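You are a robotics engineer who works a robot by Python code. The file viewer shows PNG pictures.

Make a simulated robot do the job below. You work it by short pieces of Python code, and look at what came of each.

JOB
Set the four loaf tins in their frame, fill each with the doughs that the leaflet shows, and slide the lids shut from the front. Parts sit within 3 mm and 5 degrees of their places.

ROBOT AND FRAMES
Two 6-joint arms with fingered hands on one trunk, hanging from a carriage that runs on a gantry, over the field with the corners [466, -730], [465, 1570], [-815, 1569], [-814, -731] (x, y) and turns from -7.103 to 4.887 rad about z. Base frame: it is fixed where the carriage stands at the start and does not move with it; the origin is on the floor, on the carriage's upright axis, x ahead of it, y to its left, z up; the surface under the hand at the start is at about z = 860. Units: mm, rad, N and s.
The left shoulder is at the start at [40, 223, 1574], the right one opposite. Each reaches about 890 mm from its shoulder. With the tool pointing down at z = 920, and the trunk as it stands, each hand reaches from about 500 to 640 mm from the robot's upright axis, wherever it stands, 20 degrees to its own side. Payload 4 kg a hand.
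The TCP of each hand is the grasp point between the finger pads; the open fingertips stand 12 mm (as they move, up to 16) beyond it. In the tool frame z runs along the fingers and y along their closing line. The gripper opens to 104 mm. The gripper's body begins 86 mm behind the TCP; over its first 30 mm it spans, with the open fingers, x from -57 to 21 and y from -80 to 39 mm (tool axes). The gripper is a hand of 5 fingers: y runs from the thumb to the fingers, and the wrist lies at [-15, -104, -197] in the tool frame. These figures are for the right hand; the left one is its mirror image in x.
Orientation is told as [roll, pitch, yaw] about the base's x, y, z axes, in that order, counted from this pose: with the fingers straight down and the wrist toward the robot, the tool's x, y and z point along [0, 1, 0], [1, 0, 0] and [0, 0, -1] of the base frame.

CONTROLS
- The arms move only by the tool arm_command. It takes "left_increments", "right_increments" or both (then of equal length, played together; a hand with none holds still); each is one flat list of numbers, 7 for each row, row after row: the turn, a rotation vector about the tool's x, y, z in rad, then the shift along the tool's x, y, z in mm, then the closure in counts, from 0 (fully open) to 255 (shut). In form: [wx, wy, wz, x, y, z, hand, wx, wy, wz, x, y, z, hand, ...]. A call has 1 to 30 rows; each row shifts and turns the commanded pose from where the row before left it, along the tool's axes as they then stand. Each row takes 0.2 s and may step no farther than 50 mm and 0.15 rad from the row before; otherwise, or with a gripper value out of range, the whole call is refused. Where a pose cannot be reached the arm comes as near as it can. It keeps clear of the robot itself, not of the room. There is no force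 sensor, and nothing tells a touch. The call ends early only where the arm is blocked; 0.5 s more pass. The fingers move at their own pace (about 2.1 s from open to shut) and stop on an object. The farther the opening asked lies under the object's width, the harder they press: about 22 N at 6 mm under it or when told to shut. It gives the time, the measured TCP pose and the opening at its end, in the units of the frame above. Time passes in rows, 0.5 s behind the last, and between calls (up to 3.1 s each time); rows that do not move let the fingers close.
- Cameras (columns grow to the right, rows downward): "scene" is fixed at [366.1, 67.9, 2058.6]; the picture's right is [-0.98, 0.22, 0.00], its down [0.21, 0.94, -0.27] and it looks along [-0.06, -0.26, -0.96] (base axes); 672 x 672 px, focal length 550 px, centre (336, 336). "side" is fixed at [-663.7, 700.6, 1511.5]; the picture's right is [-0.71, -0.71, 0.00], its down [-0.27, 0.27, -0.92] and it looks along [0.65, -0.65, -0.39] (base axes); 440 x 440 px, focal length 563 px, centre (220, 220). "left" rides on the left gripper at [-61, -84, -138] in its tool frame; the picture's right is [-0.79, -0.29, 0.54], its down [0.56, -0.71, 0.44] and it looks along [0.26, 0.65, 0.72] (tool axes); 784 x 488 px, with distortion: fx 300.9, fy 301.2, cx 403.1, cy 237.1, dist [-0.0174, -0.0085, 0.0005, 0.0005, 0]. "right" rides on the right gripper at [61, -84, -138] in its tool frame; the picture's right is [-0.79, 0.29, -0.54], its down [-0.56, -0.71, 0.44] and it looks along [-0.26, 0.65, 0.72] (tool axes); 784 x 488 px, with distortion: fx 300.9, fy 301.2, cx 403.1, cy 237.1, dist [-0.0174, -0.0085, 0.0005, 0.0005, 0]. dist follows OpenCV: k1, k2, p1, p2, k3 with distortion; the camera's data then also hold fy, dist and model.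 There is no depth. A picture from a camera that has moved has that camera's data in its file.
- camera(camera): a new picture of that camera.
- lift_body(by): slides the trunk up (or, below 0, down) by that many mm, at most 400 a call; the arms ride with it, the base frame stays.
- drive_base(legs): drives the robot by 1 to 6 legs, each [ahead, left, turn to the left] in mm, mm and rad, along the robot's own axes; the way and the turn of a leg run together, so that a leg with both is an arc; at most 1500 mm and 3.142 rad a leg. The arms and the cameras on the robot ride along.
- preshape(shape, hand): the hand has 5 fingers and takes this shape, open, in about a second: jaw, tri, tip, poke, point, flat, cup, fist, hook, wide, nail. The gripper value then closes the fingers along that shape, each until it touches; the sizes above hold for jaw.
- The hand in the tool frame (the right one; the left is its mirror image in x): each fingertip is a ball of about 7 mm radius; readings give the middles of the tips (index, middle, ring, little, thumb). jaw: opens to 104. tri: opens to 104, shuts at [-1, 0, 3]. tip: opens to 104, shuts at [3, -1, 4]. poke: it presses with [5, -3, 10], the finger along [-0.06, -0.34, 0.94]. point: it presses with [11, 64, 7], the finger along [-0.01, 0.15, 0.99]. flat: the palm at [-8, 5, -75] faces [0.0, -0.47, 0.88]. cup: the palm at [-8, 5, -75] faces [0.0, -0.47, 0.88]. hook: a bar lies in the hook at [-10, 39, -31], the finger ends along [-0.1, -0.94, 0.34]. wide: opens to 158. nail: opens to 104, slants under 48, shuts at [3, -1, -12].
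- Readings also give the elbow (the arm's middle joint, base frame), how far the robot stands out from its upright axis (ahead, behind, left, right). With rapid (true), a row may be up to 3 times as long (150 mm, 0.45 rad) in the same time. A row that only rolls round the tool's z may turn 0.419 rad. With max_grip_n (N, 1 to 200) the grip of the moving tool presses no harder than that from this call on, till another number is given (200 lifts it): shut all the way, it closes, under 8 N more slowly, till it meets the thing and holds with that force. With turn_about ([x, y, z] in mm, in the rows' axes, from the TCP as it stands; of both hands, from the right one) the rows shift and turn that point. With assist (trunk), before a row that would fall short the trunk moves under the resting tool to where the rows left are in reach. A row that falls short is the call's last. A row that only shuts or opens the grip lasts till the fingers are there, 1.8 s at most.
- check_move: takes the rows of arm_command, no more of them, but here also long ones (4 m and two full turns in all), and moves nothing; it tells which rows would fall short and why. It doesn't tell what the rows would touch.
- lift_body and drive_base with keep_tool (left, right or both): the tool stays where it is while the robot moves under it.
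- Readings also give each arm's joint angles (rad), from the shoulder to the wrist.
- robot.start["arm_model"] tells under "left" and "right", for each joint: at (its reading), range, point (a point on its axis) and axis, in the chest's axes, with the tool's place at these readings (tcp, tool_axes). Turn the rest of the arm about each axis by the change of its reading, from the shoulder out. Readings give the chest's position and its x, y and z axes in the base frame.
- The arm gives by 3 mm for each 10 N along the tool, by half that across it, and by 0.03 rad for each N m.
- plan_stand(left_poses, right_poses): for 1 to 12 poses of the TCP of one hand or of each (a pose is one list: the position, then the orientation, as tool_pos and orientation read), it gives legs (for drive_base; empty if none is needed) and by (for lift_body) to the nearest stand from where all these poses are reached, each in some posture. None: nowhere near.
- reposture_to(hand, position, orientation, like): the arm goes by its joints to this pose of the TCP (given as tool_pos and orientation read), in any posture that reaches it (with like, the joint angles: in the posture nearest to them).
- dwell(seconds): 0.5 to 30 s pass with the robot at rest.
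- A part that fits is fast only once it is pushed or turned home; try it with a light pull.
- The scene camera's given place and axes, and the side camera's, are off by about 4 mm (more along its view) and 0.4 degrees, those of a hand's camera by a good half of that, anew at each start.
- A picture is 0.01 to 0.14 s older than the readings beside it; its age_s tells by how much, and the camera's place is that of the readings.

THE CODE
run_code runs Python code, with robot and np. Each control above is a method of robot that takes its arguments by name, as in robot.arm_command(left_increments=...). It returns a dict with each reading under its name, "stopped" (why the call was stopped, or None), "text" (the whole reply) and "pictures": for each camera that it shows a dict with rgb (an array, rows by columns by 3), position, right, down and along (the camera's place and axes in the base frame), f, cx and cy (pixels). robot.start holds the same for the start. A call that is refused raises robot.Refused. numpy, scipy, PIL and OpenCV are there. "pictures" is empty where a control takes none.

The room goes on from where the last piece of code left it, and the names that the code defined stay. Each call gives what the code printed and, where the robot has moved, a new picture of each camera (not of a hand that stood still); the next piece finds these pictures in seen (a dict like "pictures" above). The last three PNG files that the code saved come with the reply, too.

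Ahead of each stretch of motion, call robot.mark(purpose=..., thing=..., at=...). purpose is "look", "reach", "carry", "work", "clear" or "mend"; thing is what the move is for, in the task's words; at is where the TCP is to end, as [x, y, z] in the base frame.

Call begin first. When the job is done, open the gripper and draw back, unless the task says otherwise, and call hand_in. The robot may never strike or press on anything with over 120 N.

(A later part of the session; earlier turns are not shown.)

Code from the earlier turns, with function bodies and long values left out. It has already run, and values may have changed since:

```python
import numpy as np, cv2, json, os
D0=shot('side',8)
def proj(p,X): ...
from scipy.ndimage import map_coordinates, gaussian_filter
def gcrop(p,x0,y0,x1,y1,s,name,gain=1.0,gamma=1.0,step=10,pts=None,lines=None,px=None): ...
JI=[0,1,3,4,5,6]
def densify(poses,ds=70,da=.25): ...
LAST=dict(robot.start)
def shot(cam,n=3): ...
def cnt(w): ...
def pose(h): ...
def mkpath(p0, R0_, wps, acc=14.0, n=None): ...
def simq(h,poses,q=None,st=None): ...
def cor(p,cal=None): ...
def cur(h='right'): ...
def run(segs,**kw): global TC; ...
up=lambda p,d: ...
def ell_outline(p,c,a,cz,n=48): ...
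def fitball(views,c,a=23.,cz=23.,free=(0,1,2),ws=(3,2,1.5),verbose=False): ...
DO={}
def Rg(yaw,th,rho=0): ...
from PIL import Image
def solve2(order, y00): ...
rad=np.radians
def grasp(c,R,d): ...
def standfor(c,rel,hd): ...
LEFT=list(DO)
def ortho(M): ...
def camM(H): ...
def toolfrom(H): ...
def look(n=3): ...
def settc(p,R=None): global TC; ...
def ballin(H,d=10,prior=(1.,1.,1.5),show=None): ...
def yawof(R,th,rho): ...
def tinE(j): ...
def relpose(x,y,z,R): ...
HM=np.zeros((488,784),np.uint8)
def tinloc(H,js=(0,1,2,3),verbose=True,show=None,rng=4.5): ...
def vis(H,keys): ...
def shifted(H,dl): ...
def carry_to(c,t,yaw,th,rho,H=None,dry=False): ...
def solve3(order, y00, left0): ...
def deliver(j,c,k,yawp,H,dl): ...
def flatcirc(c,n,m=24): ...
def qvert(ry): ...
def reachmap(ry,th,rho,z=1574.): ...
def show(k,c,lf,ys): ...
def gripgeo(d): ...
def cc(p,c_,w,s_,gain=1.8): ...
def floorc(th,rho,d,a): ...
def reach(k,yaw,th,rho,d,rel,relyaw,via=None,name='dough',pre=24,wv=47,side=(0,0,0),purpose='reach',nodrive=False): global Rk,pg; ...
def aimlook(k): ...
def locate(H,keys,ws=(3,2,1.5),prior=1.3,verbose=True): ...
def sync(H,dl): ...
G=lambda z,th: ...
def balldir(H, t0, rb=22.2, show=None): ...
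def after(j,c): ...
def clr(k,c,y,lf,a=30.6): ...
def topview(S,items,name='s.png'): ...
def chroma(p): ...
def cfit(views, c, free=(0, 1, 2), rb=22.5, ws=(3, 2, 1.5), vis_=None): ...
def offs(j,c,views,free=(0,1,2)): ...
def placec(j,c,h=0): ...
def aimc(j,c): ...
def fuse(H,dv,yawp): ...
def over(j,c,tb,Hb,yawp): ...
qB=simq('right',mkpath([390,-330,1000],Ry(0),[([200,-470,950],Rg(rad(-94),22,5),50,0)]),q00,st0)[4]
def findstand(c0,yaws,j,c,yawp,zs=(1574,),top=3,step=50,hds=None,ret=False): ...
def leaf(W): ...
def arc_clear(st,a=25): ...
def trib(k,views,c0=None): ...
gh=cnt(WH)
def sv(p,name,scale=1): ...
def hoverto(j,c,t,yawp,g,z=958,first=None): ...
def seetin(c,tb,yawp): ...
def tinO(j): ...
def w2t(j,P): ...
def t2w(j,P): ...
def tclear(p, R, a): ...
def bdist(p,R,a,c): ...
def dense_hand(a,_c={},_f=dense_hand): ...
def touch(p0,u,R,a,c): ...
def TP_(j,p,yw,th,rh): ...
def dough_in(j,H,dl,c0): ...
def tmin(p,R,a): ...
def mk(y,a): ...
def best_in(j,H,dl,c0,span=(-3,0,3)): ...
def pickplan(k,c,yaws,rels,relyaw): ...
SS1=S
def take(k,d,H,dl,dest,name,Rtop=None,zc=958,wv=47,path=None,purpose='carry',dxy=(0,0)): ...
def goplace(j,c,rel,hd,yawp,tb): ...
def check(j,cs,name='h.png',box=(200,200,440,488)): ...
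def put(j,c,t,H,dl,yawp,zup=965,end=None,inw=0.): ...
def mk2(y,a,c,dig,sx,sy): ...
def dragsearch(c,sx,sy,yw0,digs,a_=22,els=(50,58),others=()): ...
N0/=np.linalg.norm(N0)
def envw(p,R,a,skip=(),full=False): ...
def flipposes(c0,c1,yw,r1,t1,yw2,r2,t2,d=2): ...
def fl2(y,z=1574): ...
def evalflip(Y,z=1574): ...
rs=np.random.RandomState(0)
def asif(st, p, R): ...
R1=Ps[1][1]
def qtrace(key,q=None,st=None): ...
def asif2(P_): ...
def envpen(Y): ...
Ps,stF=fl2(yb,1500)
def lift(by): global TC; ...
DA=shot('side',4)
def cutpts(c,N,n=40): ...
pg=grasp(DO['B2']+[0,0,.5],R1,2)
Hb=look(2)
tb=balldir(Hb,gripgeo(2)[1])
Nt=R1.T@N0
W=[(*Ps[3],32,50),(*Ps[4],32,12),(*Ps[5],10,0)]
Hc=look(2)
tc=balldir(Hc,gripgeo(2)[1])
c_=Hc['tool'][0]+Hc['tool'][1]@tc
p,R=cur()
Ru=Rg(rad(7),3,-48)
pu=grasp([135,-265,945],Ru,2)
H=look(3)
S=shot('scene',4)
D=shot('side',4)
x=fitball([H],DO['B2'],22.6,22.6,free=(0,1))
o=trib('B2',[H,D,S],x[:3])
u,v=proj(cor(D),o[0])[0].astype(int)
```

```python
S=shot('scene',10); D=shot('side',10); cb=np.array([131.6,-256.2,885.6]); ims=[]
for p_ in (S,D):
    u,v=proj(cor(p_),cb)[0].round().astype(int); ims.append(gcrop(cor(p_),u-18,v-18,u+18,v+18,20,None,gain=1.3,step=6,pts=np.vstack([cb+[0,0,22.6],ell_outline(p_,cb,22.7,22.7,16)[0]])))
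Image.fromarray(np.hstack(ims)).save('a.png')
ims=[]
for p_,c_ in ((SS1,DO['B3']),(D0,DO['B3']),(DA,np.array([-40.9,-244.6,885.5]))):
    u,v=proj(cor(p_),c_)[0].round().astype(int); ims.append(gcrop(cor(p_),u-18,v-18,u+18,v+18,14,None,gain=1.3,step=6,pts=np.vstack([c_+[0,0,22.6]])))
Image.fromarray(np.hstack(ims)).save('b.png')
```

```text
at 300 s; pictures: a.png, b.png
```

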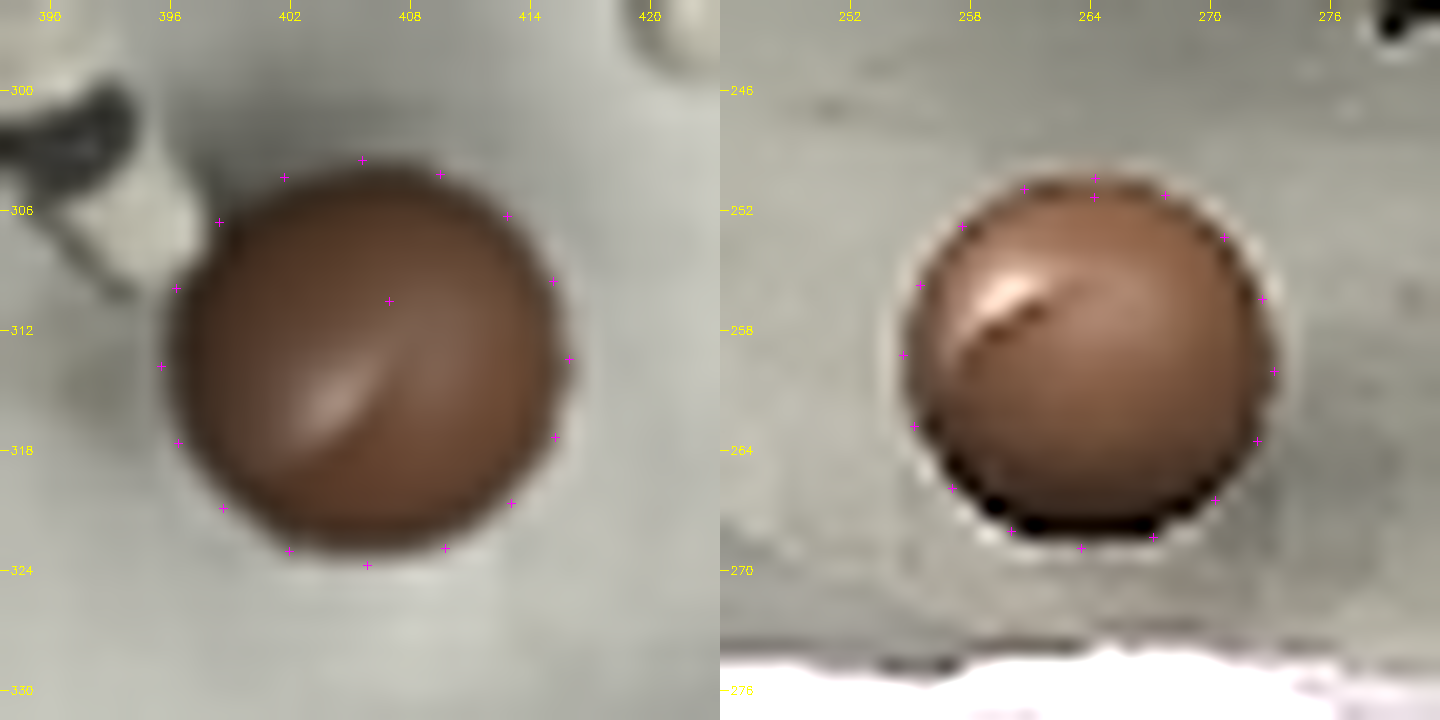

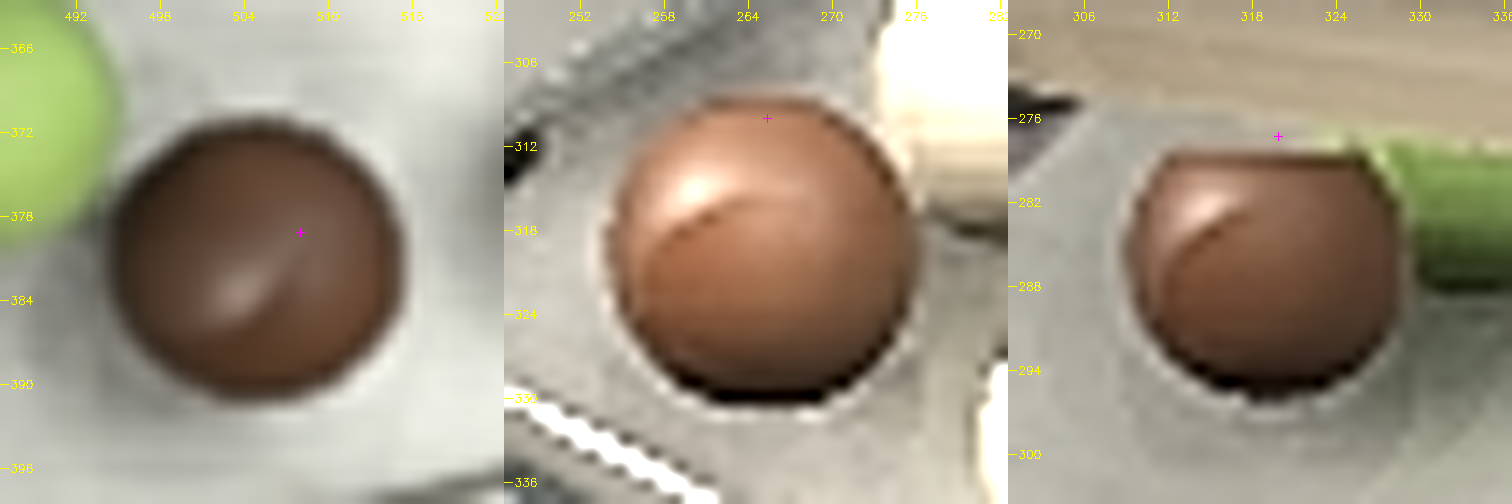

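```python
for k in ('G1','G0'): print(k,DO[k],trib(k,[D,S]))
H=look(4); print(H['tool'][0]-pose('right')[0]); dl=locate(H,['G3']); 
for z in (882,884,886): print(z,fitball([H],np.array([131.6,-256.2,z])-dl,22.6,22.6,free=(0,1),verbose=True)[:3]+dl)
ims=[]
for c_ in (DO['G1'],DO['G0'],np.array([131.6,-256.2,881.6])):
    u,v=proj(cor(D),c_)[0].round().astype(int); ims.append(gcrop(cor(D),u-18,v-18,u+18,v+18,14,None,gain=1.3,step=6,pts=ell_outline(D,c_,22.7,22.7,16)[0]))
Image.fromarray(np.hstack(ims)).save('b.png')
```

```text
G1 [ -39.83 -299.81  881.61] (array([ -39.75, -299.92,  881.52]), [0.0, 0.0])
G0 [  17.01 -449.43  878.57] (array([  20.27, -451.42,  875.49]), [2.1, 2.1])
[-0.5   1.17 -0.73]
delta [-0.05  1.16  1.49] r [22.68] reading-picture [ 0.5  -1.17  0.73]
[ 131.21 -254.91  880.51   22.6    22.6 ] n 30 med 1.31
882 [ 131.17 -253.74  882.  ]
[ 130.5  -256.1   882.51   22.6    22.6 ] n 29 med 1.23
884 [ 130.45 -254.94  884.  ]
[ 129.9  -257.12  884.51   22.6    22.6 ] n 31 med 0.83
886 [ 129.85 -255.96  886.  ]
at 300 s; pictures: b.png
```

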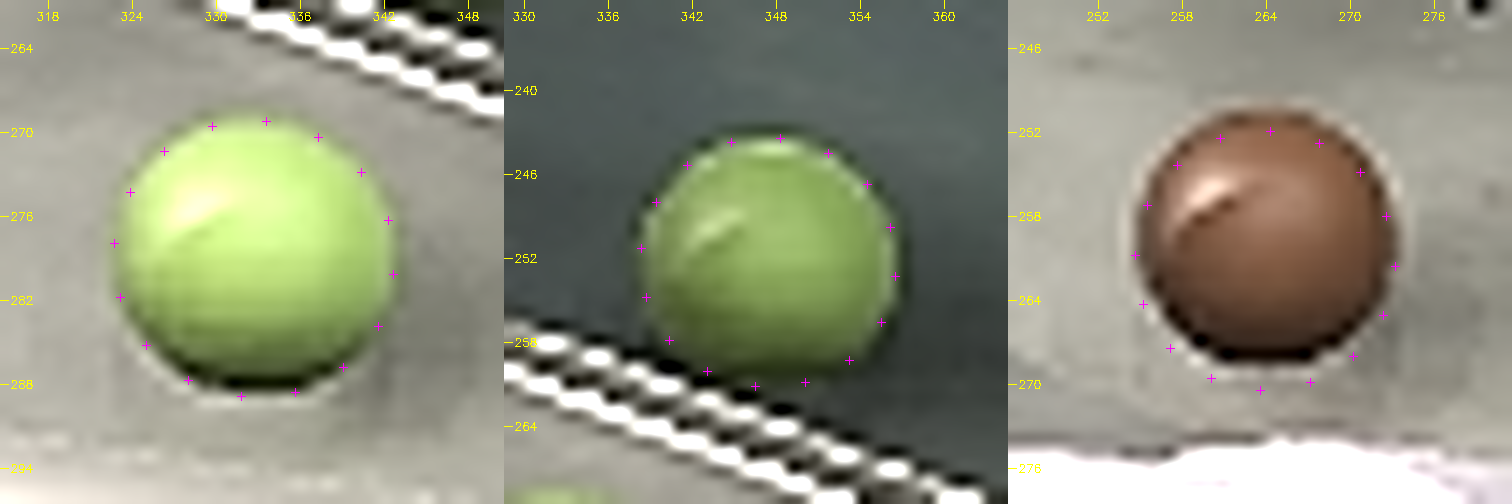

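```python
DO['B2']=np.array([131.2,-256.2,885.8]); cb=DO['B2']; Rc_=H['tool'][1].T@np.c_[H['right'],H['down'],H['along']]
def camat(p,R):
    M=R@Rc_; return {**H,'position':p+R@[61,-84,-138],'right':M[:,0],'down':M[:,1],'along':M[:,2]}
out=[]
for yw in (-10,5,20):
  for th_ in (35,45,55):
    for rh in (-10,5,20,35):
      for off in ((-45,0,25),(-30,-30,35),(-40,30,35),(-60,-20,25)):
        R=Rg(rad(yw),th_,rh); p=cb+off; cl=envw(p,R,33)
        if cl[0]<10: continue
        q=camat(p,R); v=q['position']-cb; el=np.degrees(np.arcsin(v[2]/np.linalg.norm(v))); az=np.degrees(np.arctan2(v[1],v[0]))
        uv=proj(q,ell_outline(q,cb,24,24,12)[0]).round().astype(int)
        if (uv<3).any() or (uv[:,0]>780).any() or (uv[:,1]>484).any(): continue
        occ=(HM[uv[:,1],uv[:,0]]>0).sum(); e=simq('right',densify([cur(),(p,R)],30,.1))
        if e[0]<1 and occ<=1: out.append((round(el),round(az),yw,th_,rh,off,cl,int(occ),np.round(e[1:4],2).tolist(),e[4].round(2)))
for o in sorted(out,key=lambda o:o[0])[:14]: print(o)
```

```text
(12, 154, -10, 35, 35, (-60, -20, 25), (14.6, 'ball', 'idx0.0'), 1, [0.55, 19.58, 0.44], array([-0.46,  0.14,  1.34, -1.98, -0.65,  1.77]))
(16, 153, -10, 35, 35, (-30, -30, 35), (17.1, 'ball', 'idx0.0'), 1, [0.58, 25.12, 0.37], array([-0.41,  0.18,  1.34, -1.9 , -0.62,  1.71]))
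at 300 s; pictures: none, as the robot has not moved
```

```python
out=[]
for yw in (-10,5,20,35):
  for th_ in (42,50,58):
    for rh in (-30,-15,0,15):
      for off in ((-20,-55,25),(0,-65,22),(-45,-55,22),(-20,-75,22),(20,-70,25)):
        R=Rg(rad(yw),th_,rh); p=cb+off; cl=envw(p,R,33)
        if cl[0]<9: continue
        q=camat(p,R); v=q['position']-cb; el=np.degrees(np.arcsin(v[2]/np.linalg.norm(v))); az=np.degrees(np.arctan2(v[1],v[0]))
        uv=proj(q,ell_outline(q,cb,24,24,12)[0]).round().astype(int)
        if el>20 or (uv<3).any() or (uv[:,0]>780).any() or (uv[:,1]>484).any(): continue
        occ=(HM[uv[:,1],uv[:,0]]>0).sum()
        if occ>1: continue
        e=simq('right',densify([cur(),(p,R)],30,.1))
        if e[0]<1: out.append((round(el),round(az),yw,th_,rh,off,cl,int(occ),np.round(e[1:4],2).tolist(),e[4].round(2)))
print(len(out))
for o in sorted(out,key=lambda o:o[0]-.1*min(o[8][1],50))[:14]: print(o)
```

```text
1
(17, -146, 35, 42, 15, (20, -70, 25), (11.5, 'box', 'wrist1.0'), 0, [0.05, 47.89, 0.21], array([-0.22,  0.67,  1.04,  2.81, -0.78, -2.54]))
at 300 s; pictures: none, as the robot has not moved
```

```python
from collections import Counter
out=[]; cc=Counter(); q_now=np.array(LAST['right_joint angles'])[JI]
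for i in range(2500):
    yw,th_,rh=rs.uniform([-60,0,-35],[50,60,45]); off=rs.uniform([-90,-90,15],[90,60,50]); R=Rg(rad(yw),th_,rh); p=cb+off
    q=camat(p,R); v=q['position']-cb; el=np.degrees(np.arcsin(v[2]/np.linalg.norm(v))); az=np.degrees(np.arctan2(v[1],v[0]))%360
    if el>19 or not 140<az<225: cc['dir']+=1; continue
    uv=proj(q,ell_outline(q,cb,24,24,12)[0]).round().astype(int)
    if (uv<3).any() or (uv[:,0]>780).any() or (uv[:,1]>484).any(): cc['view']+=1; continue
    occ=(HM[uv[:,1],uv[:,0]]>0).sum()
    if occ>0: cc['occ']+=1; continue
    cl=envw(p,R,33)
    if cl[0]<10: cc['env']+=1; continue
    e=simq('right',densify([cur(),(p,R)],40,.15))
    if e[0]>1: cc['ik']+=1; continue
    out.append((round(el),round(az),round(np.linalg.norm(v)),np.round([yw,th_,rh]).tolist(),off.round().tolist(),cl,np.round(e[1:4],2).tolist(),e[4].round(2)))
print(cc,len(out))
for o in sorted(out,key=lambda o:o[0]+2*abs(o[7]-q_now).max())[:14]: print(o)
```

```text
Counter({'dir': 2117, 'occ': 273, 'env': 47, 'ik': 34, 'view': 12}) 17
(4, 177, 232, [-3.0, 55.0, 20.0], [-73.0, -55.0, 29.0], (11.1, 'ball', 'th2.0'), [0.55, 7.79, 0.84], array([-0.5 ,  0.15,  1.33,  0.5 ,  0.8 , -0.58]))
(9, 178, 171, [3.0, 48.0, 21.0], [-6.0, -53.0, 22.0], (10.7, 'ball', 'cam0.3'), [0.62, 9.47, 1.1], array([-0.39,  0.22,  1.36,  0.56,  0.53, -0.63]))
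(9, 173, 229, [-4.0, 55.0, 5.0], [-68.0, -46.0, 31.0], (15.5, 'ball', 'th2.0'), [0.55, 0.05, 1.07], array([-0.49,  0.15,  1.35,  0.54,  0.78, -0.35]))
(11, 196, 271, [30.0, 29.0, 41.0], [-85.0, -87.0, 33.0], (32.2, 'floor', 'th0.0'), [0.48, 2.05, 0.61], array([-0.67,  0.38,  1.58,  0.37,  0.35, -0.76]))
(9, 148, 159, [-47.0, 49.0, 30.0], [-75.0, -80.0, 31.0], (11.9, 'lid', 'cam0.0'), [0.46, 46.76, 0.46], array([-0.3 ,  0.06,  1.1 , -1.82, -1.16,  1.86]))
(9, 152, 173, [-39.0, 56.0, 15.0], [-65.0, -70.0, 34.0], (19.6, 'floor', 'th0.0'), [0.34, 14.89, 1.87], array([-0.34,  0.12,  1.05, -2.05, -1.14,  2.34]))
(13, 221, 169, [44.0, 48.0, 27.0], [36.0, -46.0, 41.0], (22.9, 'box', 'wrist1.0'), [0.17, 54.49, 0.26], array([-0.1 ,  0.64,  0.91,  2.7 , -1.03, -2.72]))
(14, 211, 160, [48.0, 29.0, 41.0], [34.0, -42.0, 18.0], (13.8, 'ball', 'idx1.4'), [0.23, 31.48, 0.31], array([-0.27,  0.62,  1.31,  2.5 , -0.48, -2.77]))
(12, 149, 199, [-39.0, 53.0, 14.0], [-82.0, -50.0, 42.0], (28.1, 'floor', 'th0.0'), [0.47, 7.51, 1.43], array([-0.4 ,  0.07,  1.16, -2.01, -1.11,  2.25]))
(17, 220, 137, [42.0, 43.0, 24.0], [64.0, -34.0, 23.0], (14.4, 'floor', 'th0.0'), [0.29, 51.69, 0.26], array([-0.05,  0.6 ,  0.95,  2.58, -0.86, -2.58]))
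(17, 219, 219, [48.0, 36.0, 34.0], [1.0, -79.0, 47.0], (36.3, 'box', 'wrist1.0'), [0.09, 47.18, 0.27], array([-0.35,  0.77,  1.24,  2.78, -0.72, -2.79]))
(18, 223, 227, [49.0, 36.0, 23.0], [1.0, -90.0, 34.0], (27.3, 'floor', 'th0.0'), [0.23, 57.69, 0.24], array([-0.27,  0.76,  1.11,  2.63, -0.84, -2.51]))
(17, 167, 201, [3.0, 16.0, 43.0], [-64.0, -71.0, 20.0], (24.8, 'floor', 'th0.0'), [0.59, 47.38, 0.35], array([-0.47,  0.19,  1.43, -1.46, -0.56,  1.14]))
(16, 141, 239, [-34.0, 44.0, 14.0], [-88.0, -0.0, 42.0], (30.9, 'floor', 'th0.0'), [0.38, 24.52, 0.59], array([-0.45, -0.02,  1.32, -1.97, -0.95,  2.09]))
at 300 s; pictures: none, as the robot has not moved
```

```python
print(qB); out=[]
for i in range(4000):
    yw,th_,rh=rs.uniform([-40,0,25],[25,45,58]); off=rs.uniform([-100,-110,15],[20,-20,45]); R=Rg(rad(yw),th_,rh); p=cb+off
    q=camat(p,R); v=q['position']-cb; el=np.degrees(np.arcsin(v[2]/np.linalg.norm(v))); az=np.degrees(np.arctan2(v[1],v[0]))%360
    if el>13 or not 155<az<190: continue
    uv=proj(q,ell_outline(q,cb,25,25,12)[0]).round().astype(int)
    if (uv<3).any() or (uv[:,0]>780).any() or (uv[:,1]>484).any() or (HM[uv[:,1],uv[:,0]]>0).any(): continue
    cl=envw(p,R,33)
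    if cl[0]<17: continue
    Rm=Rg(rad(-5),-5,0); e=simq('right',densify([cur(),(np.array([105,-300,950.]),Rm),(p,R)],40,.15))
    if e[0]>1: continue
    out.append((round(el),round(az),round(np.linalg.norm(v)),np.round([yw,th_,rh]).tolist(),off.round().tolist(),cl,np.round(e[1:4],2).tolist(),e[4].round(2)))
    if len(out)>60: break
for o in sorted(out,key=lambda o:o[0]-.3*o[6][1])[:8]: print(o)
```

```text
[-0.38  0.1   1.37 -0.95 -1.35  2.03]
(6, 162, 202, [-17.0, 39.0, 41.0], [-69.0, -59.0, 21.0], (17.1, 'floor', 'th0.0'), [0.57, 57.1, 0.4], array([-0.44,  0.17,  1.25, -2.  , -0.79,  1.78]))
(6, 159, 220, [-15.0, 32.0, 57.0], [-90.0, -52.0, 35.0], (20.1, 'floor', 'cam0.0'), [0.48, 57.1, 0.4], array([-0.45,  0.07,  1.3 , -1.91, -0.86,  1.35]))
(7, 167, 183, [-10.0, 27.0, 57.0], [-61.0, -87.0, 25.0], (17.5, 'floor', 'cam0.0'), [0.55, 57.1, 0.4], array([-0.39,  0.16,  1.25, -1.79, -0.79,  1.31]))
(7, 161, 242, [-7.0, 34.0, 57.0], [-92.0, -29.0, 42.0], (24.7, 'floor', 'cam0.0'), [0.5, 57.1, 0.4], array([-0.52,  0.11,  1.36, -2.08, -0.76,  1.47]))
(8, 160, 208, [-17.0, 40.0, 36.0], [-71.0, -51.0, 24.0], (18.2, 'floor', 'th0.0'), [0.57, 57.1, 0.4], array([-0.46,  0.17,  1.27, -2.  , -0.78,  1.86]))
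(8, 167, 178, [-7.0, 24.0, 54.0], [-55.0, -88.0, 18.0], (20.3, 'floor', 'cam0.0'), [0.56, 57.1, 0.4], array([-0.39,  0.17,  1.25, -1.73, -0.74,  1.3 ]))
(6, 180, 237, [6.0, 28.0, 56.0], [-88.0, -89.0, 31.0], (23.5, 'floor', 'cam0.0'), [0.58, 50.35, 0.4], array([-0.57,  0.31,  1.34, -2.05, -0.64,  1.62]))
(9, 158, 218, [-20.0, 37.0, 46.0], [-88.0, -50.0, 38.0], (23.5, 'ball', 'th1.2'), [0.49, 57.1, 0.4], array([-0.47,  0.09,  1.33, -1.9 , -0.85,  1.54]))
at 300 s; pictures: none, as the robot has not moved
```

```python
Rl=Rg(rad(-7),24,53); pl=cb+[-57,-88,21]
W=[(np.array([105,-305,955.]),Rg(rad(-5),-5,0),40,60),(pl+[0,0,14],Rg(rad(-7),20,45),35,12),(pl,Rl,20,0)]
print([envw(p,R,33)[0] for p,R in mkpath(*cur(),W)])
robot.mark(purpose='look',thing='tilted brown dough',at=pl.tolist())
run([(W,cnt(47))]); HL=look(4); S=shot('scene',4); D=shot('side',4)
u,v=proj(cor(HL),cb)[0].astype(int); gcrop(cor(HL),u-65,v-65,u+65,v+65,7,'h.png',gain=1.4,step=20,pts=np.vstack([cutpts(cb,np.array([.03,-.34,-.94]),16),ell_outline(HL,cb,22.7,22.7,24)[0]]))
```

```text
[37.4, 37.4, 38.1, 40.0, 41.8, 42.1, 43.3, 44.7, 45.8, 46.5, 47.3, 48.5, 50.2, 51.7, 47.2, 42.5, 37.7, 32.3, 27.3, 24.4]
rows 20 err 0.0 margin 0.58 smin 57 dq 0.32 [-0.4   0.18  1.28 -1.72 -0.73  1.31]
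t 304.2 stop None | right [74.1, -345.3, 908.3] [-0.964, -0.253, 0.221] w 47.4 | base [-339.9, 12.7, 0.234]
  off target [-0.1 -1.1  1.5] [ 4.93 -4.74  2.5 ]
at 304 s; pictures: scene, right, side, h.png
```

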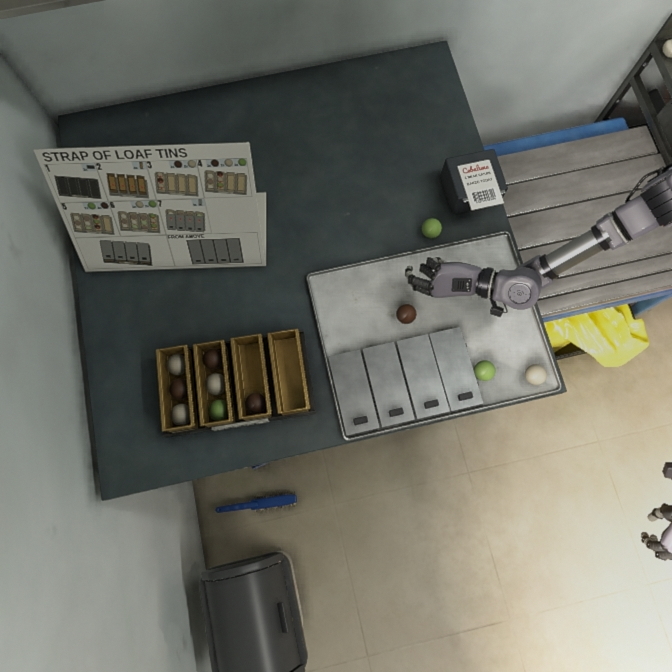

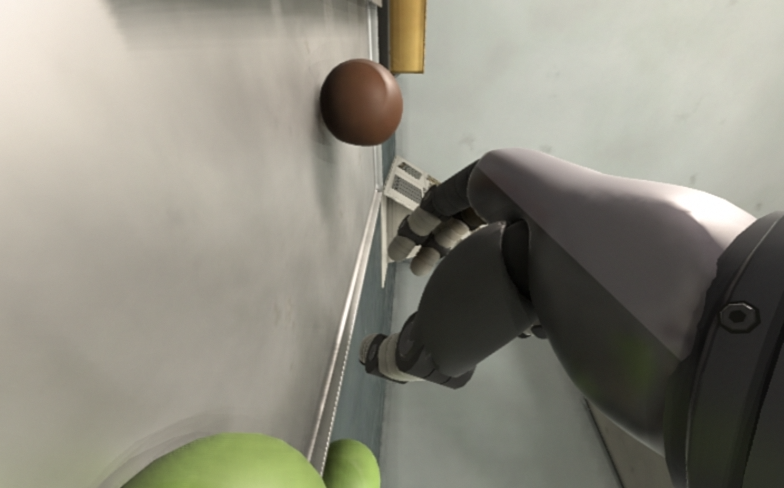

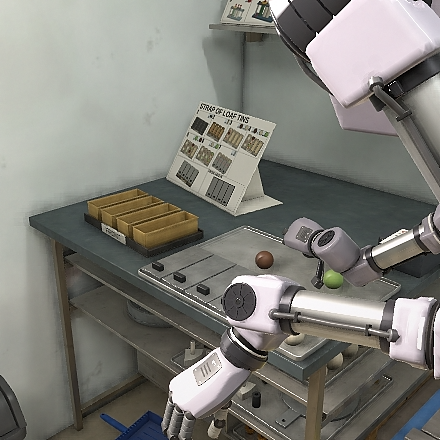

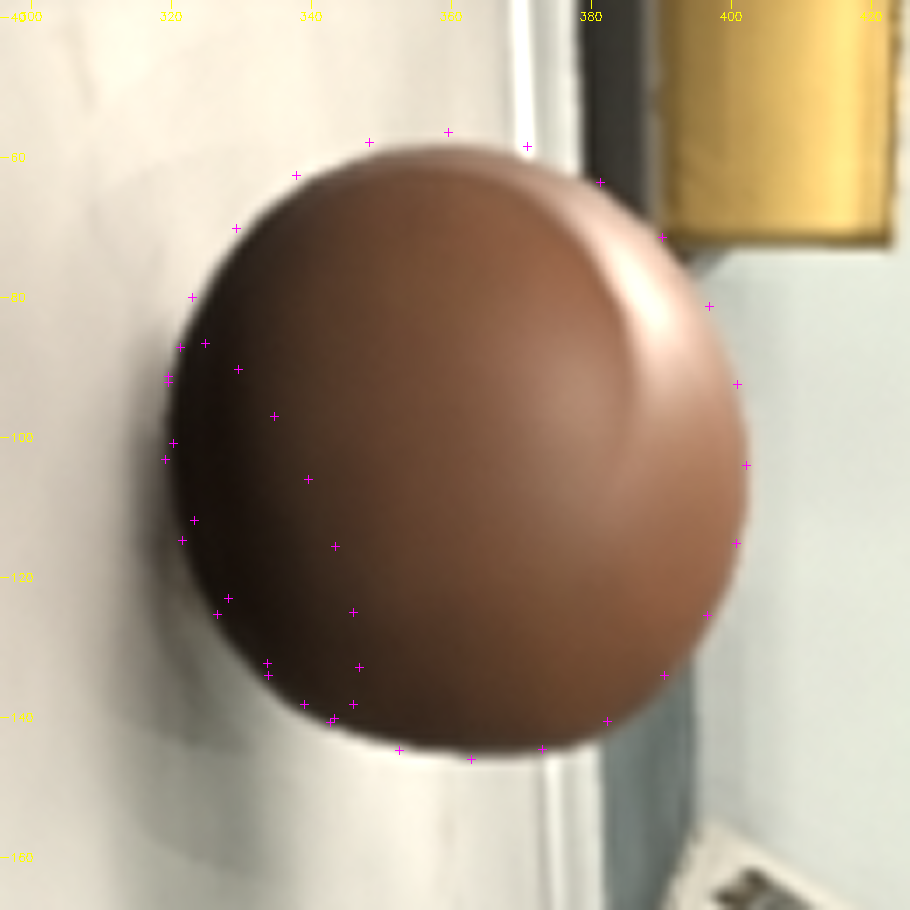

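```python
S=shot('scene',10); D=shot('side',6)
def edgeprof(p,c,n=72,w=5.):
    q=cor(p); v=c-q['position']; L=np.linalg.norm(v); v/=L; a=np.cross(v,[0,0,1.]); a/=np.linalg.norm(a); b=np.cross(v,a); t=np.linspace(0,2*np.pi,n,endpoint=False)
    U=np.outer(np.cos(t),a)+np.outer(np.sin(t),b); rr=np.arange(14,28,.1); P=c+U[:,None]*rr[None,:,None]; uv=proj(q,P.reshape(-1,3)).reshape(n,-1,2)
    im=np.array(p['rgb'],float); f=np.stack([map_coordinates(im[...,k],[uv[...,1],uv[...,0]],order=3 if p['cam']!='right' else 1,mode='nearest') for k in range(3)],2)
    br=f[...,1]+f[...,2]; gdt=br[:,8:]-br[:,:-8]; r=rr[4:-4][gdt.argmax(1)]; return U,v,L,r
def silh(U,v,L,dc,N,R=22.7):
    # support distance of the cut sphere along U (orthographic with the centre shifted by dc)
    k=U@N; s=np.where(k<17/R,R,17*k+np.sqrt(R*R-289)*np.sqrt(np.maximum(1-k*k,0))); return s+U@dc
EP=[edgeprof(p,cb) for p in (HL,S)]
import io
from PIL import ImageDraw
im=Image.new('RGB',(1000,520),'white'); dr=ImageDraw.Draw(im)
for n_,(U,v,L,r) in enumerate(EP):
    for i,x in enumerate(r): dr.ellipse([20+i*13-3,130+260*n_-(x-22.7)*25-3,20+i*13+3,130+260*n_-(x-22.7)*25+3],fill='black')
    dr.line([0,130+260*n_,1000,130+260*n_],fill='red')
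    for i in range(0,72,9): dr.text((20+i*13,240+260*n_),str(U[i].round(1)),fill='blue')
im.save('a.png')
u,v=proj(cor(S),cb)[0].round().astype(int); gcrop(cor(S),u-18,v-18,u+18,v+18,20,'b.png',gain=1.3,step=6,pts=ell_outline(S,cb,22.7,22.7,16)[0])
```

```text
at 304 s; pictures: a.png, b.png
```

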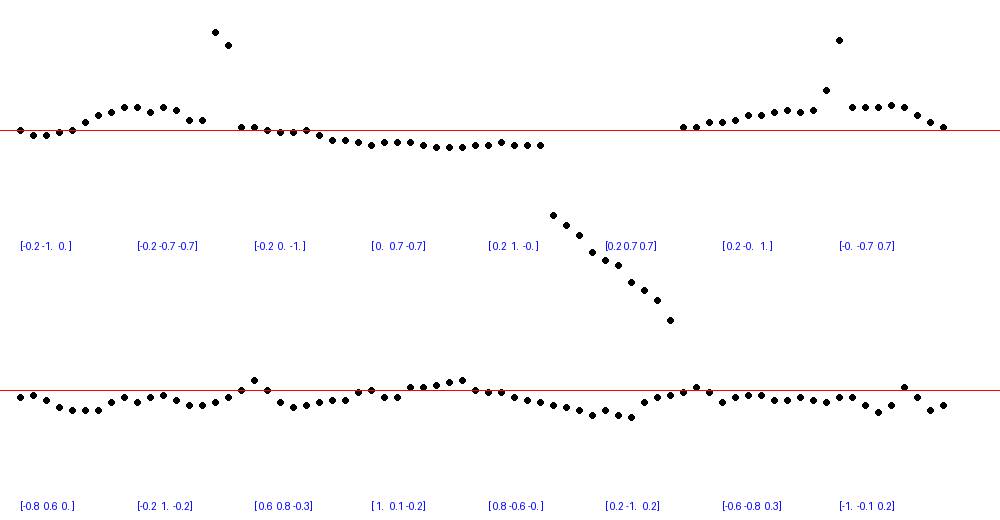

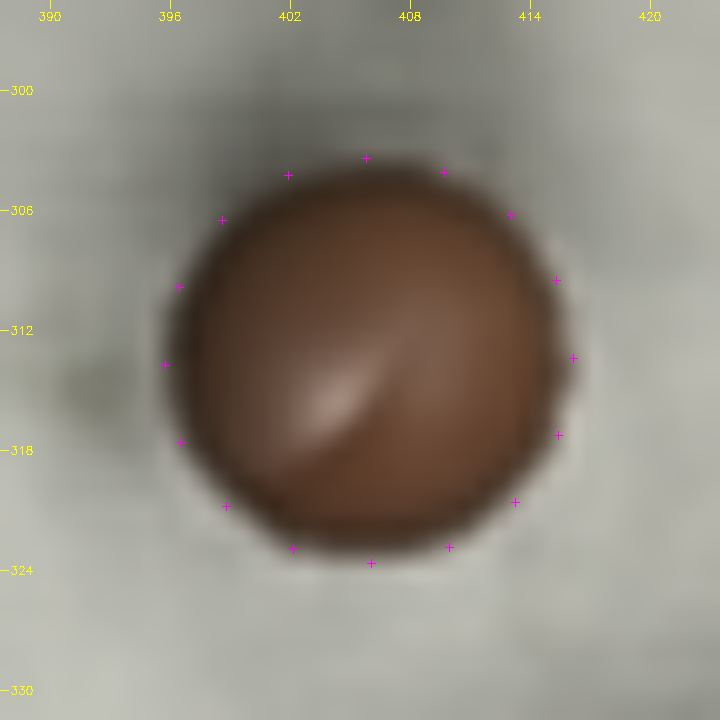

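```python
N1=np.array([.12,-.98,-.16]); N1/=np.linalg.norm(N1)
R1=Rg(rad(7),0,50); R2=Rg(rad(7),0,-31); print('final',R2@R1.T@N1)
x=fitball([HL],cb,22.7,22.7,free=(1,2)); print(x[:3], trib('B2',[HL,S,D]))
dd=.5; pg=grasp(cb,R1,dd); Rk=R1
W=[(cb+[-25,-45,62],Rg(rad(0),10,50),25,25),(pg-36*R1[:,2]+[0,0,14],R1,25,0)]
print([(envw(p,R,31)[0]) for p,R in mkpath(*cur(),W)], envw(pg,R1,31,('B2',),True))
robot.mark(purpose='mend',thing='tilted brown dough',at=pg.tolist())
run([(W,cnt(48))]); H=look(3); dl=locate(H,['B2']); print(vis(H,LEFT))
u,v=proj(cor(H),cb)[0].astype(int); gcrop(cor(H),u-65,v-65,u+65,v+65,7,'h.png',gain=1.4,step=20,pts=np.vstack([cutpts(cb-dl,N1,16),ell_outline(H,cb-dl,22.7,22.7,24)[0]]))
```

```text
final [-0.  0. -1.]
[ 131.2  -256.94  885.96] (array([ 131.59, -256.58,  885.76]), [0.4, 0.3, 0.3])
[31.8, 33.5, 34.6, 29.2, 18.8, 15.3, 20.6, 24.8] {'ball': (16.9, 'cam0.0'), 'rim': (88.4, 'cam0.0'), 'floor': (6.7, 'idx0.0'), 'lid': (15.0, 'idx1.8'), 'box': (246.1, 'th0.0')}
rows 8 err 0.0 margin 0.27 smin 80 dq 0.21 [-0.16 -0.13  1.32 -1.34 -0.84  0.55]
t 306.1 stop None | right [126.7, -224.7, 926.1] [-0.872, -0.002, 0.126] w 48.6 | base [-339.9, 12.7, 0.234]
  off target [0.01 0.66 1.2 ] [ 0.91 -1.9   3.83]
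delta [-1.22 -0.33 -0.89] r [22.69] reading-picture [-1.05 -0.74  0.39]
['B2']
at 306 s; pictures: scene, right, side, h.png
```

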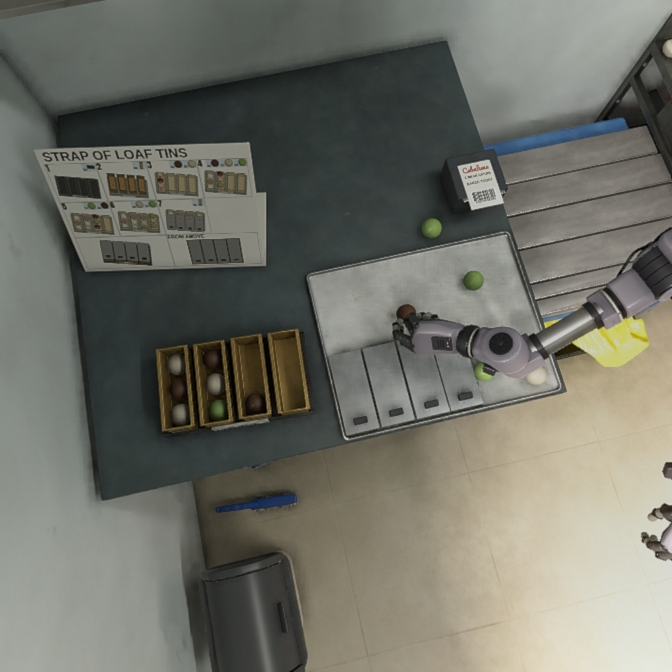

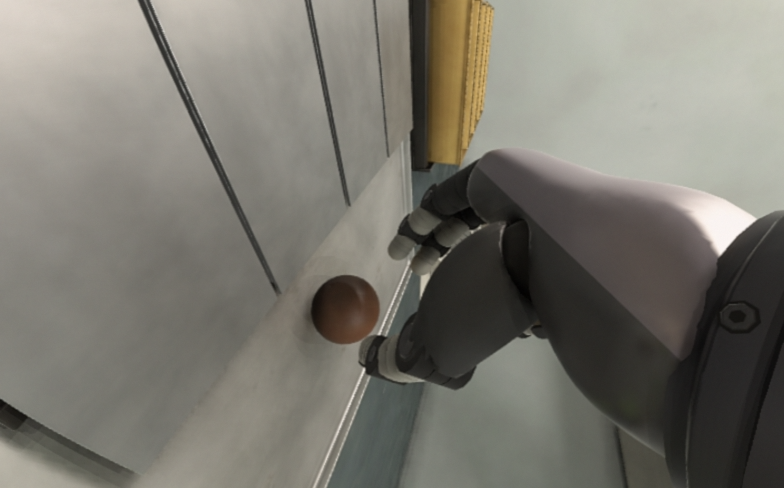

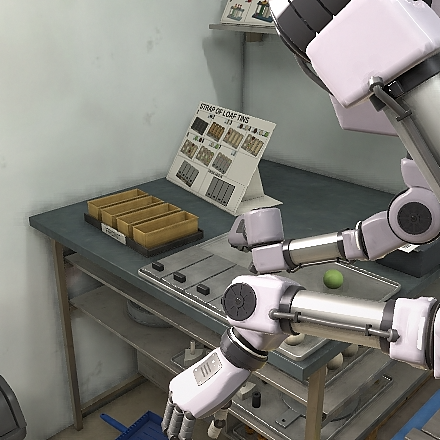

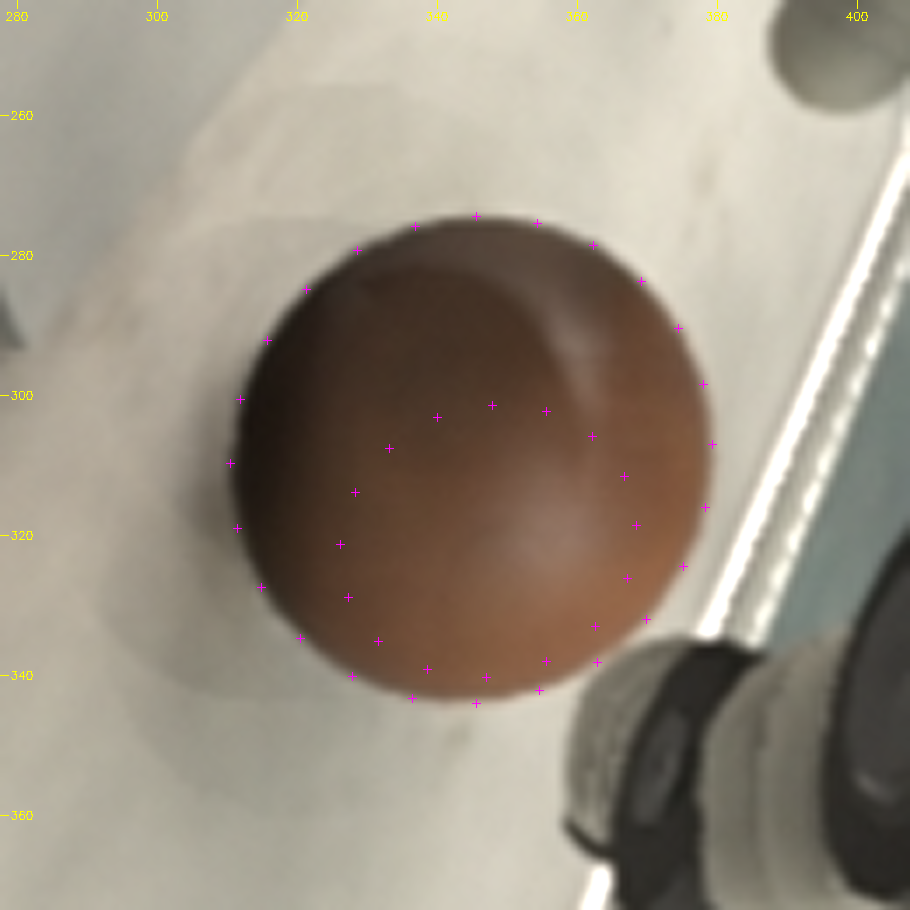

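```python
sync(H,dl); W=[(pg-18*R1[:,2]+[0,0,1],R1,14,8),(pg,R1,10,0)]
print([(envw(p,R,31,('B2',))[0],bdist(p,R,31,cb)[0]) for p,R in mkpath(*cur(),W)])
run([(W,cnt(48)),(1,cnt(48)),(1,gh)],max_grip_n=6); print(LAST['right_fingertips'],LAST['right_gripper_width'])
Ha=look(2); ta=balldir(Ha,gripgeo(dd)[1]); assert np.linalg.norm(ta-gripgeo(dd)[1])<3.5
c2=np.array([140,-266,881.6]); p2=c2-R2@ta; robot.mark(purpose='mend',thing='tilted brown dough',at=p2.tolist())
Ra=Rg(rad(7),0,44); Rm=Rg(rad(7),-3,8)
W=[(up(pg,8),R1,8,4),(cb+[0,-3,22]-Ra@ta,Ra,20,10),(cb+[4,-8,30]-Rm@ta,Rm,32,30),(up(p2,14),R2,32,8),(up(p2,2),R2,8,0)]
print([envw(p,R,24,('B2',))[0] for p,R in mkpath(*cur(),W)])
run([(W,gh)]); print(LAST['right_fingertips'],LAST['right_gripper_width'])
Hc=look(2); tc=balldir(Hc,gripgeo(dd)[1]); print(Hc['tool'][0]+Hc['tool'][1]@tc)
S=shot('scene',4); D=shot('side',6)
u,v=proj(cor(D),c2)[0].round().astype(int); gcrop(cor(D),u-22,v-22,u+22,v+22,16,'b.png',gain=1.3,step=6,pts=ell_outline(D,c2,22.7,22.7,16)[0])
Image.fromarray(np.hstack([gcrop(cor(h_),320,230,450,360,4,None,gain=1.3) for h_ in (Ha,Hc)])).save('h.png')
```

```text
[(27.3, 18.57), (21.4, 10.81), (17.3, 5.5), (11.2, 2.57), (6.7, 1.74)]
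rows 7 err 0.0 margin 0.28 smin 83 dq 0.04 [-0.13 -0.05  1.17 -1.37 -0.79  0.7 ]
t 308.7 stop None | right [130.0, -253.9, 888.4] [-0.874, -0.002, 0.117] w 37.3 | base [-339.9, 12.7, 0.234]
  off target [-0.05 -1.16  0.64] [-1.09 -2.15 -5.17]
[[7.6, 25.4, 3.8], [-10.5, 24.4, 2.8], [-25.5, -7.5, -60.6], [-42.6, -9.0, -65.6], [0.3, -25.6, 2.9]] 37.3
ball in tool [0.68 0.82 4.58] r 21.72 n 52 med 0.34
   -> [0.84 0.6  4.2 ]
[15.6, 24.4, 31.4, 33.0, 34.5, 36.2, 37.9, 39.6, 41.1, 40.7, 38.4, 34.7, 31.1, 27.5, 24.0, 20.7, 14.4, 6.6]
rows 18 err 0.0 margin 0.35 smin 66 dq 0.21 [-0.18  0.54  1.42  1.26 -0.65 -0.22]
t 312.9 stop None | right [139.5, -269.9, 888.4] [0.54, -0.001, 0.119] w 32.1 | base [-339.9, 12.7, 0.234]
  off target [-0.26 -0.97  1.63] [-0.92 -1.12 -3.17]
[[7.9, 23.4, 4.3], [-10.4, 22.5, 4.5], [-27.0, -5.8, -61.7], [-42.1, -8.6, -67.6], [-0.4, -25.1, 2.5]] 32.1
ball in tool [2.18 0.32 5.53] r 19.98 n 55 med 0.5
   -> [ 2.43 -0.04  4.92]
[ 139.85 -265.68  885.34]
at 313 s; pictures: scene, right, side, b.png, h.png
```

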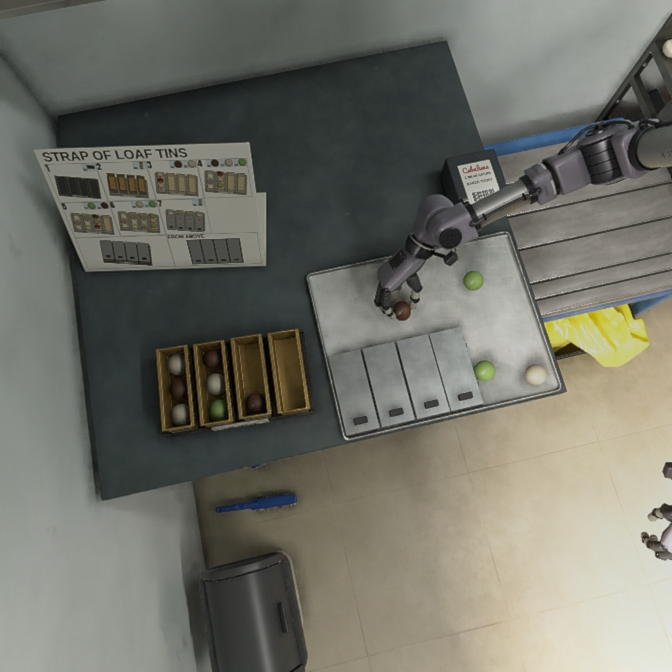

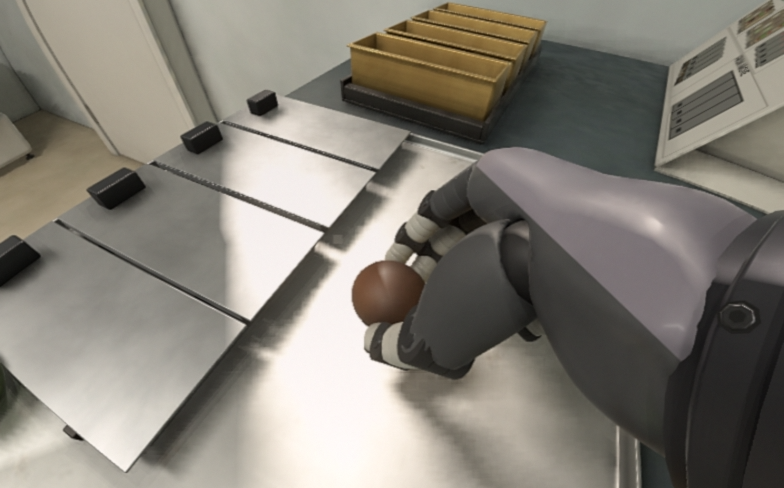

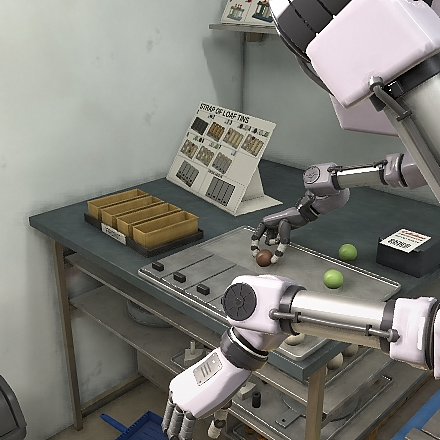

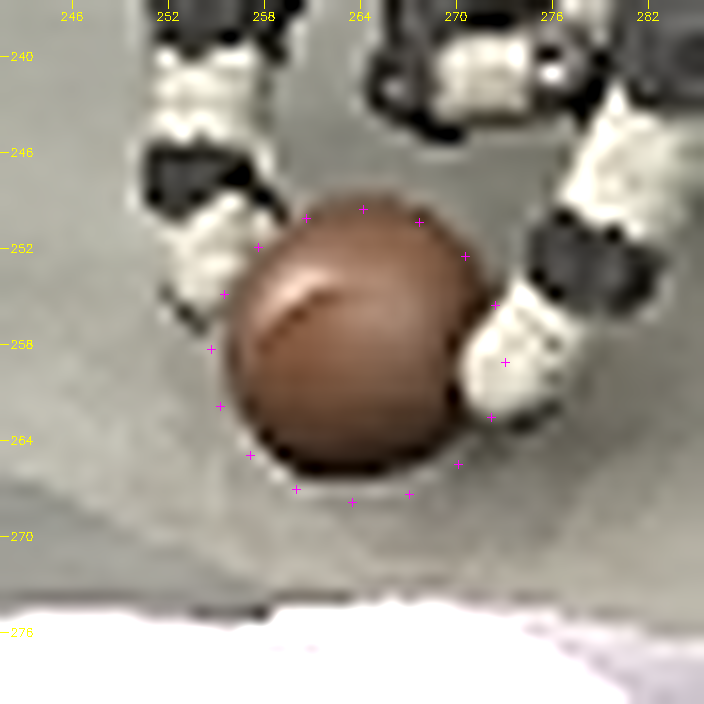

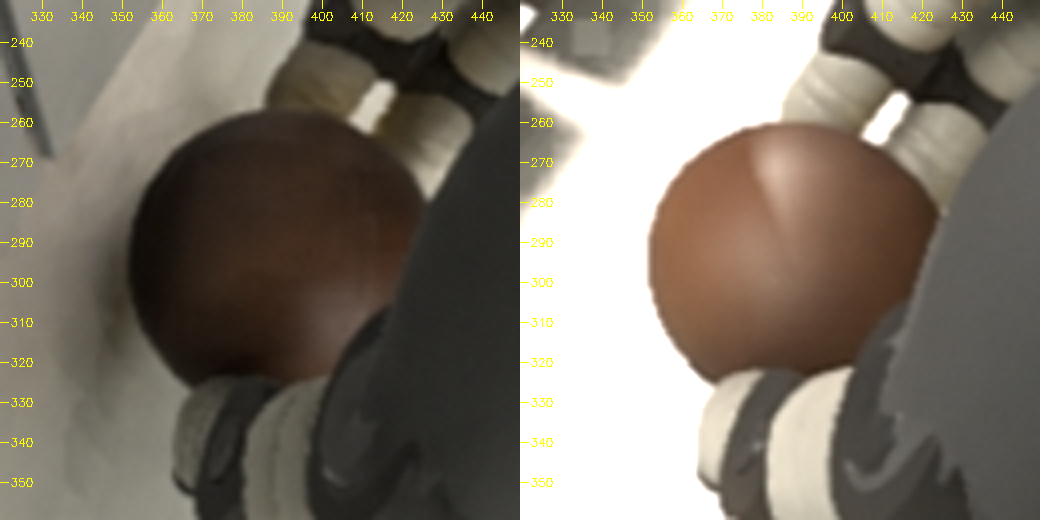

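```python
p,R=cur(); run([([(up(p,-3.3),R,3,0)],gh)])
Ru=Rg(rad(-5),0,-15); pu=np.array([135,-285,950.]); robot.mark(purpose='clear',thing='brown dough',at=pu.tolist()); p,R=cur()
run([(1,cnt(50)),(2,cnt(50)),([(p-26*R[:,2]+[0,0,4],R,16,10),(pu,Ru,28,0)],cnt(50))],max_grip_n=200)
H=look(3); S=shot('scene',6); D=shot('side',6); DO['B2']=c2.copy()
print(trib('B2',[D,S]),trib('B2',[H,D,S]))
u,v=proj(cor(D),c2)[0].round().astype(int); gcrop(cor(D),u-22,v-22,u+22,v+22,16,'b.png',gain=1.3,step=6,pts=ell_outline(D,c2,22.7,22.7,16)[0])
```

```text
rows 2 err 0.0 margin 0.94 smin 65 dq 0.02 [-0.18  0.54  1.41  1.27 -0.65 -0.23]
t 313.8 stop None | right [137.8, -270.6, 885.6] [0.54, -0.001, 0.119] w 32.8 | base [-339.9, 12.7, 0.234]
  off target [-1.96 -1.67  2.13] [-0.92 -1.12 -3.17]
rows 10 err 0.0 margin 0.72 smin 65 dq 0.23 [-0.35  0.49  1.79  0.37 -0.73  0.56]
t 317.2 stop None | right [134.6, -286.0, 952.4] [0.263, 0.001, -0.094] w 49.3 | base [-339.9, 12.7, 0.234]
  off target [-0.4 -1.   2.4] [ 1.29  0.89 -6.73]
(array([ 137.94, -266.91,  881.93]), [0.1, 0.1]) (array([ 137.65, -267.29,  881.46]), [0.8, 0.7, 0.2])
at 317 s; pictures: scene, right, side, b.png
```

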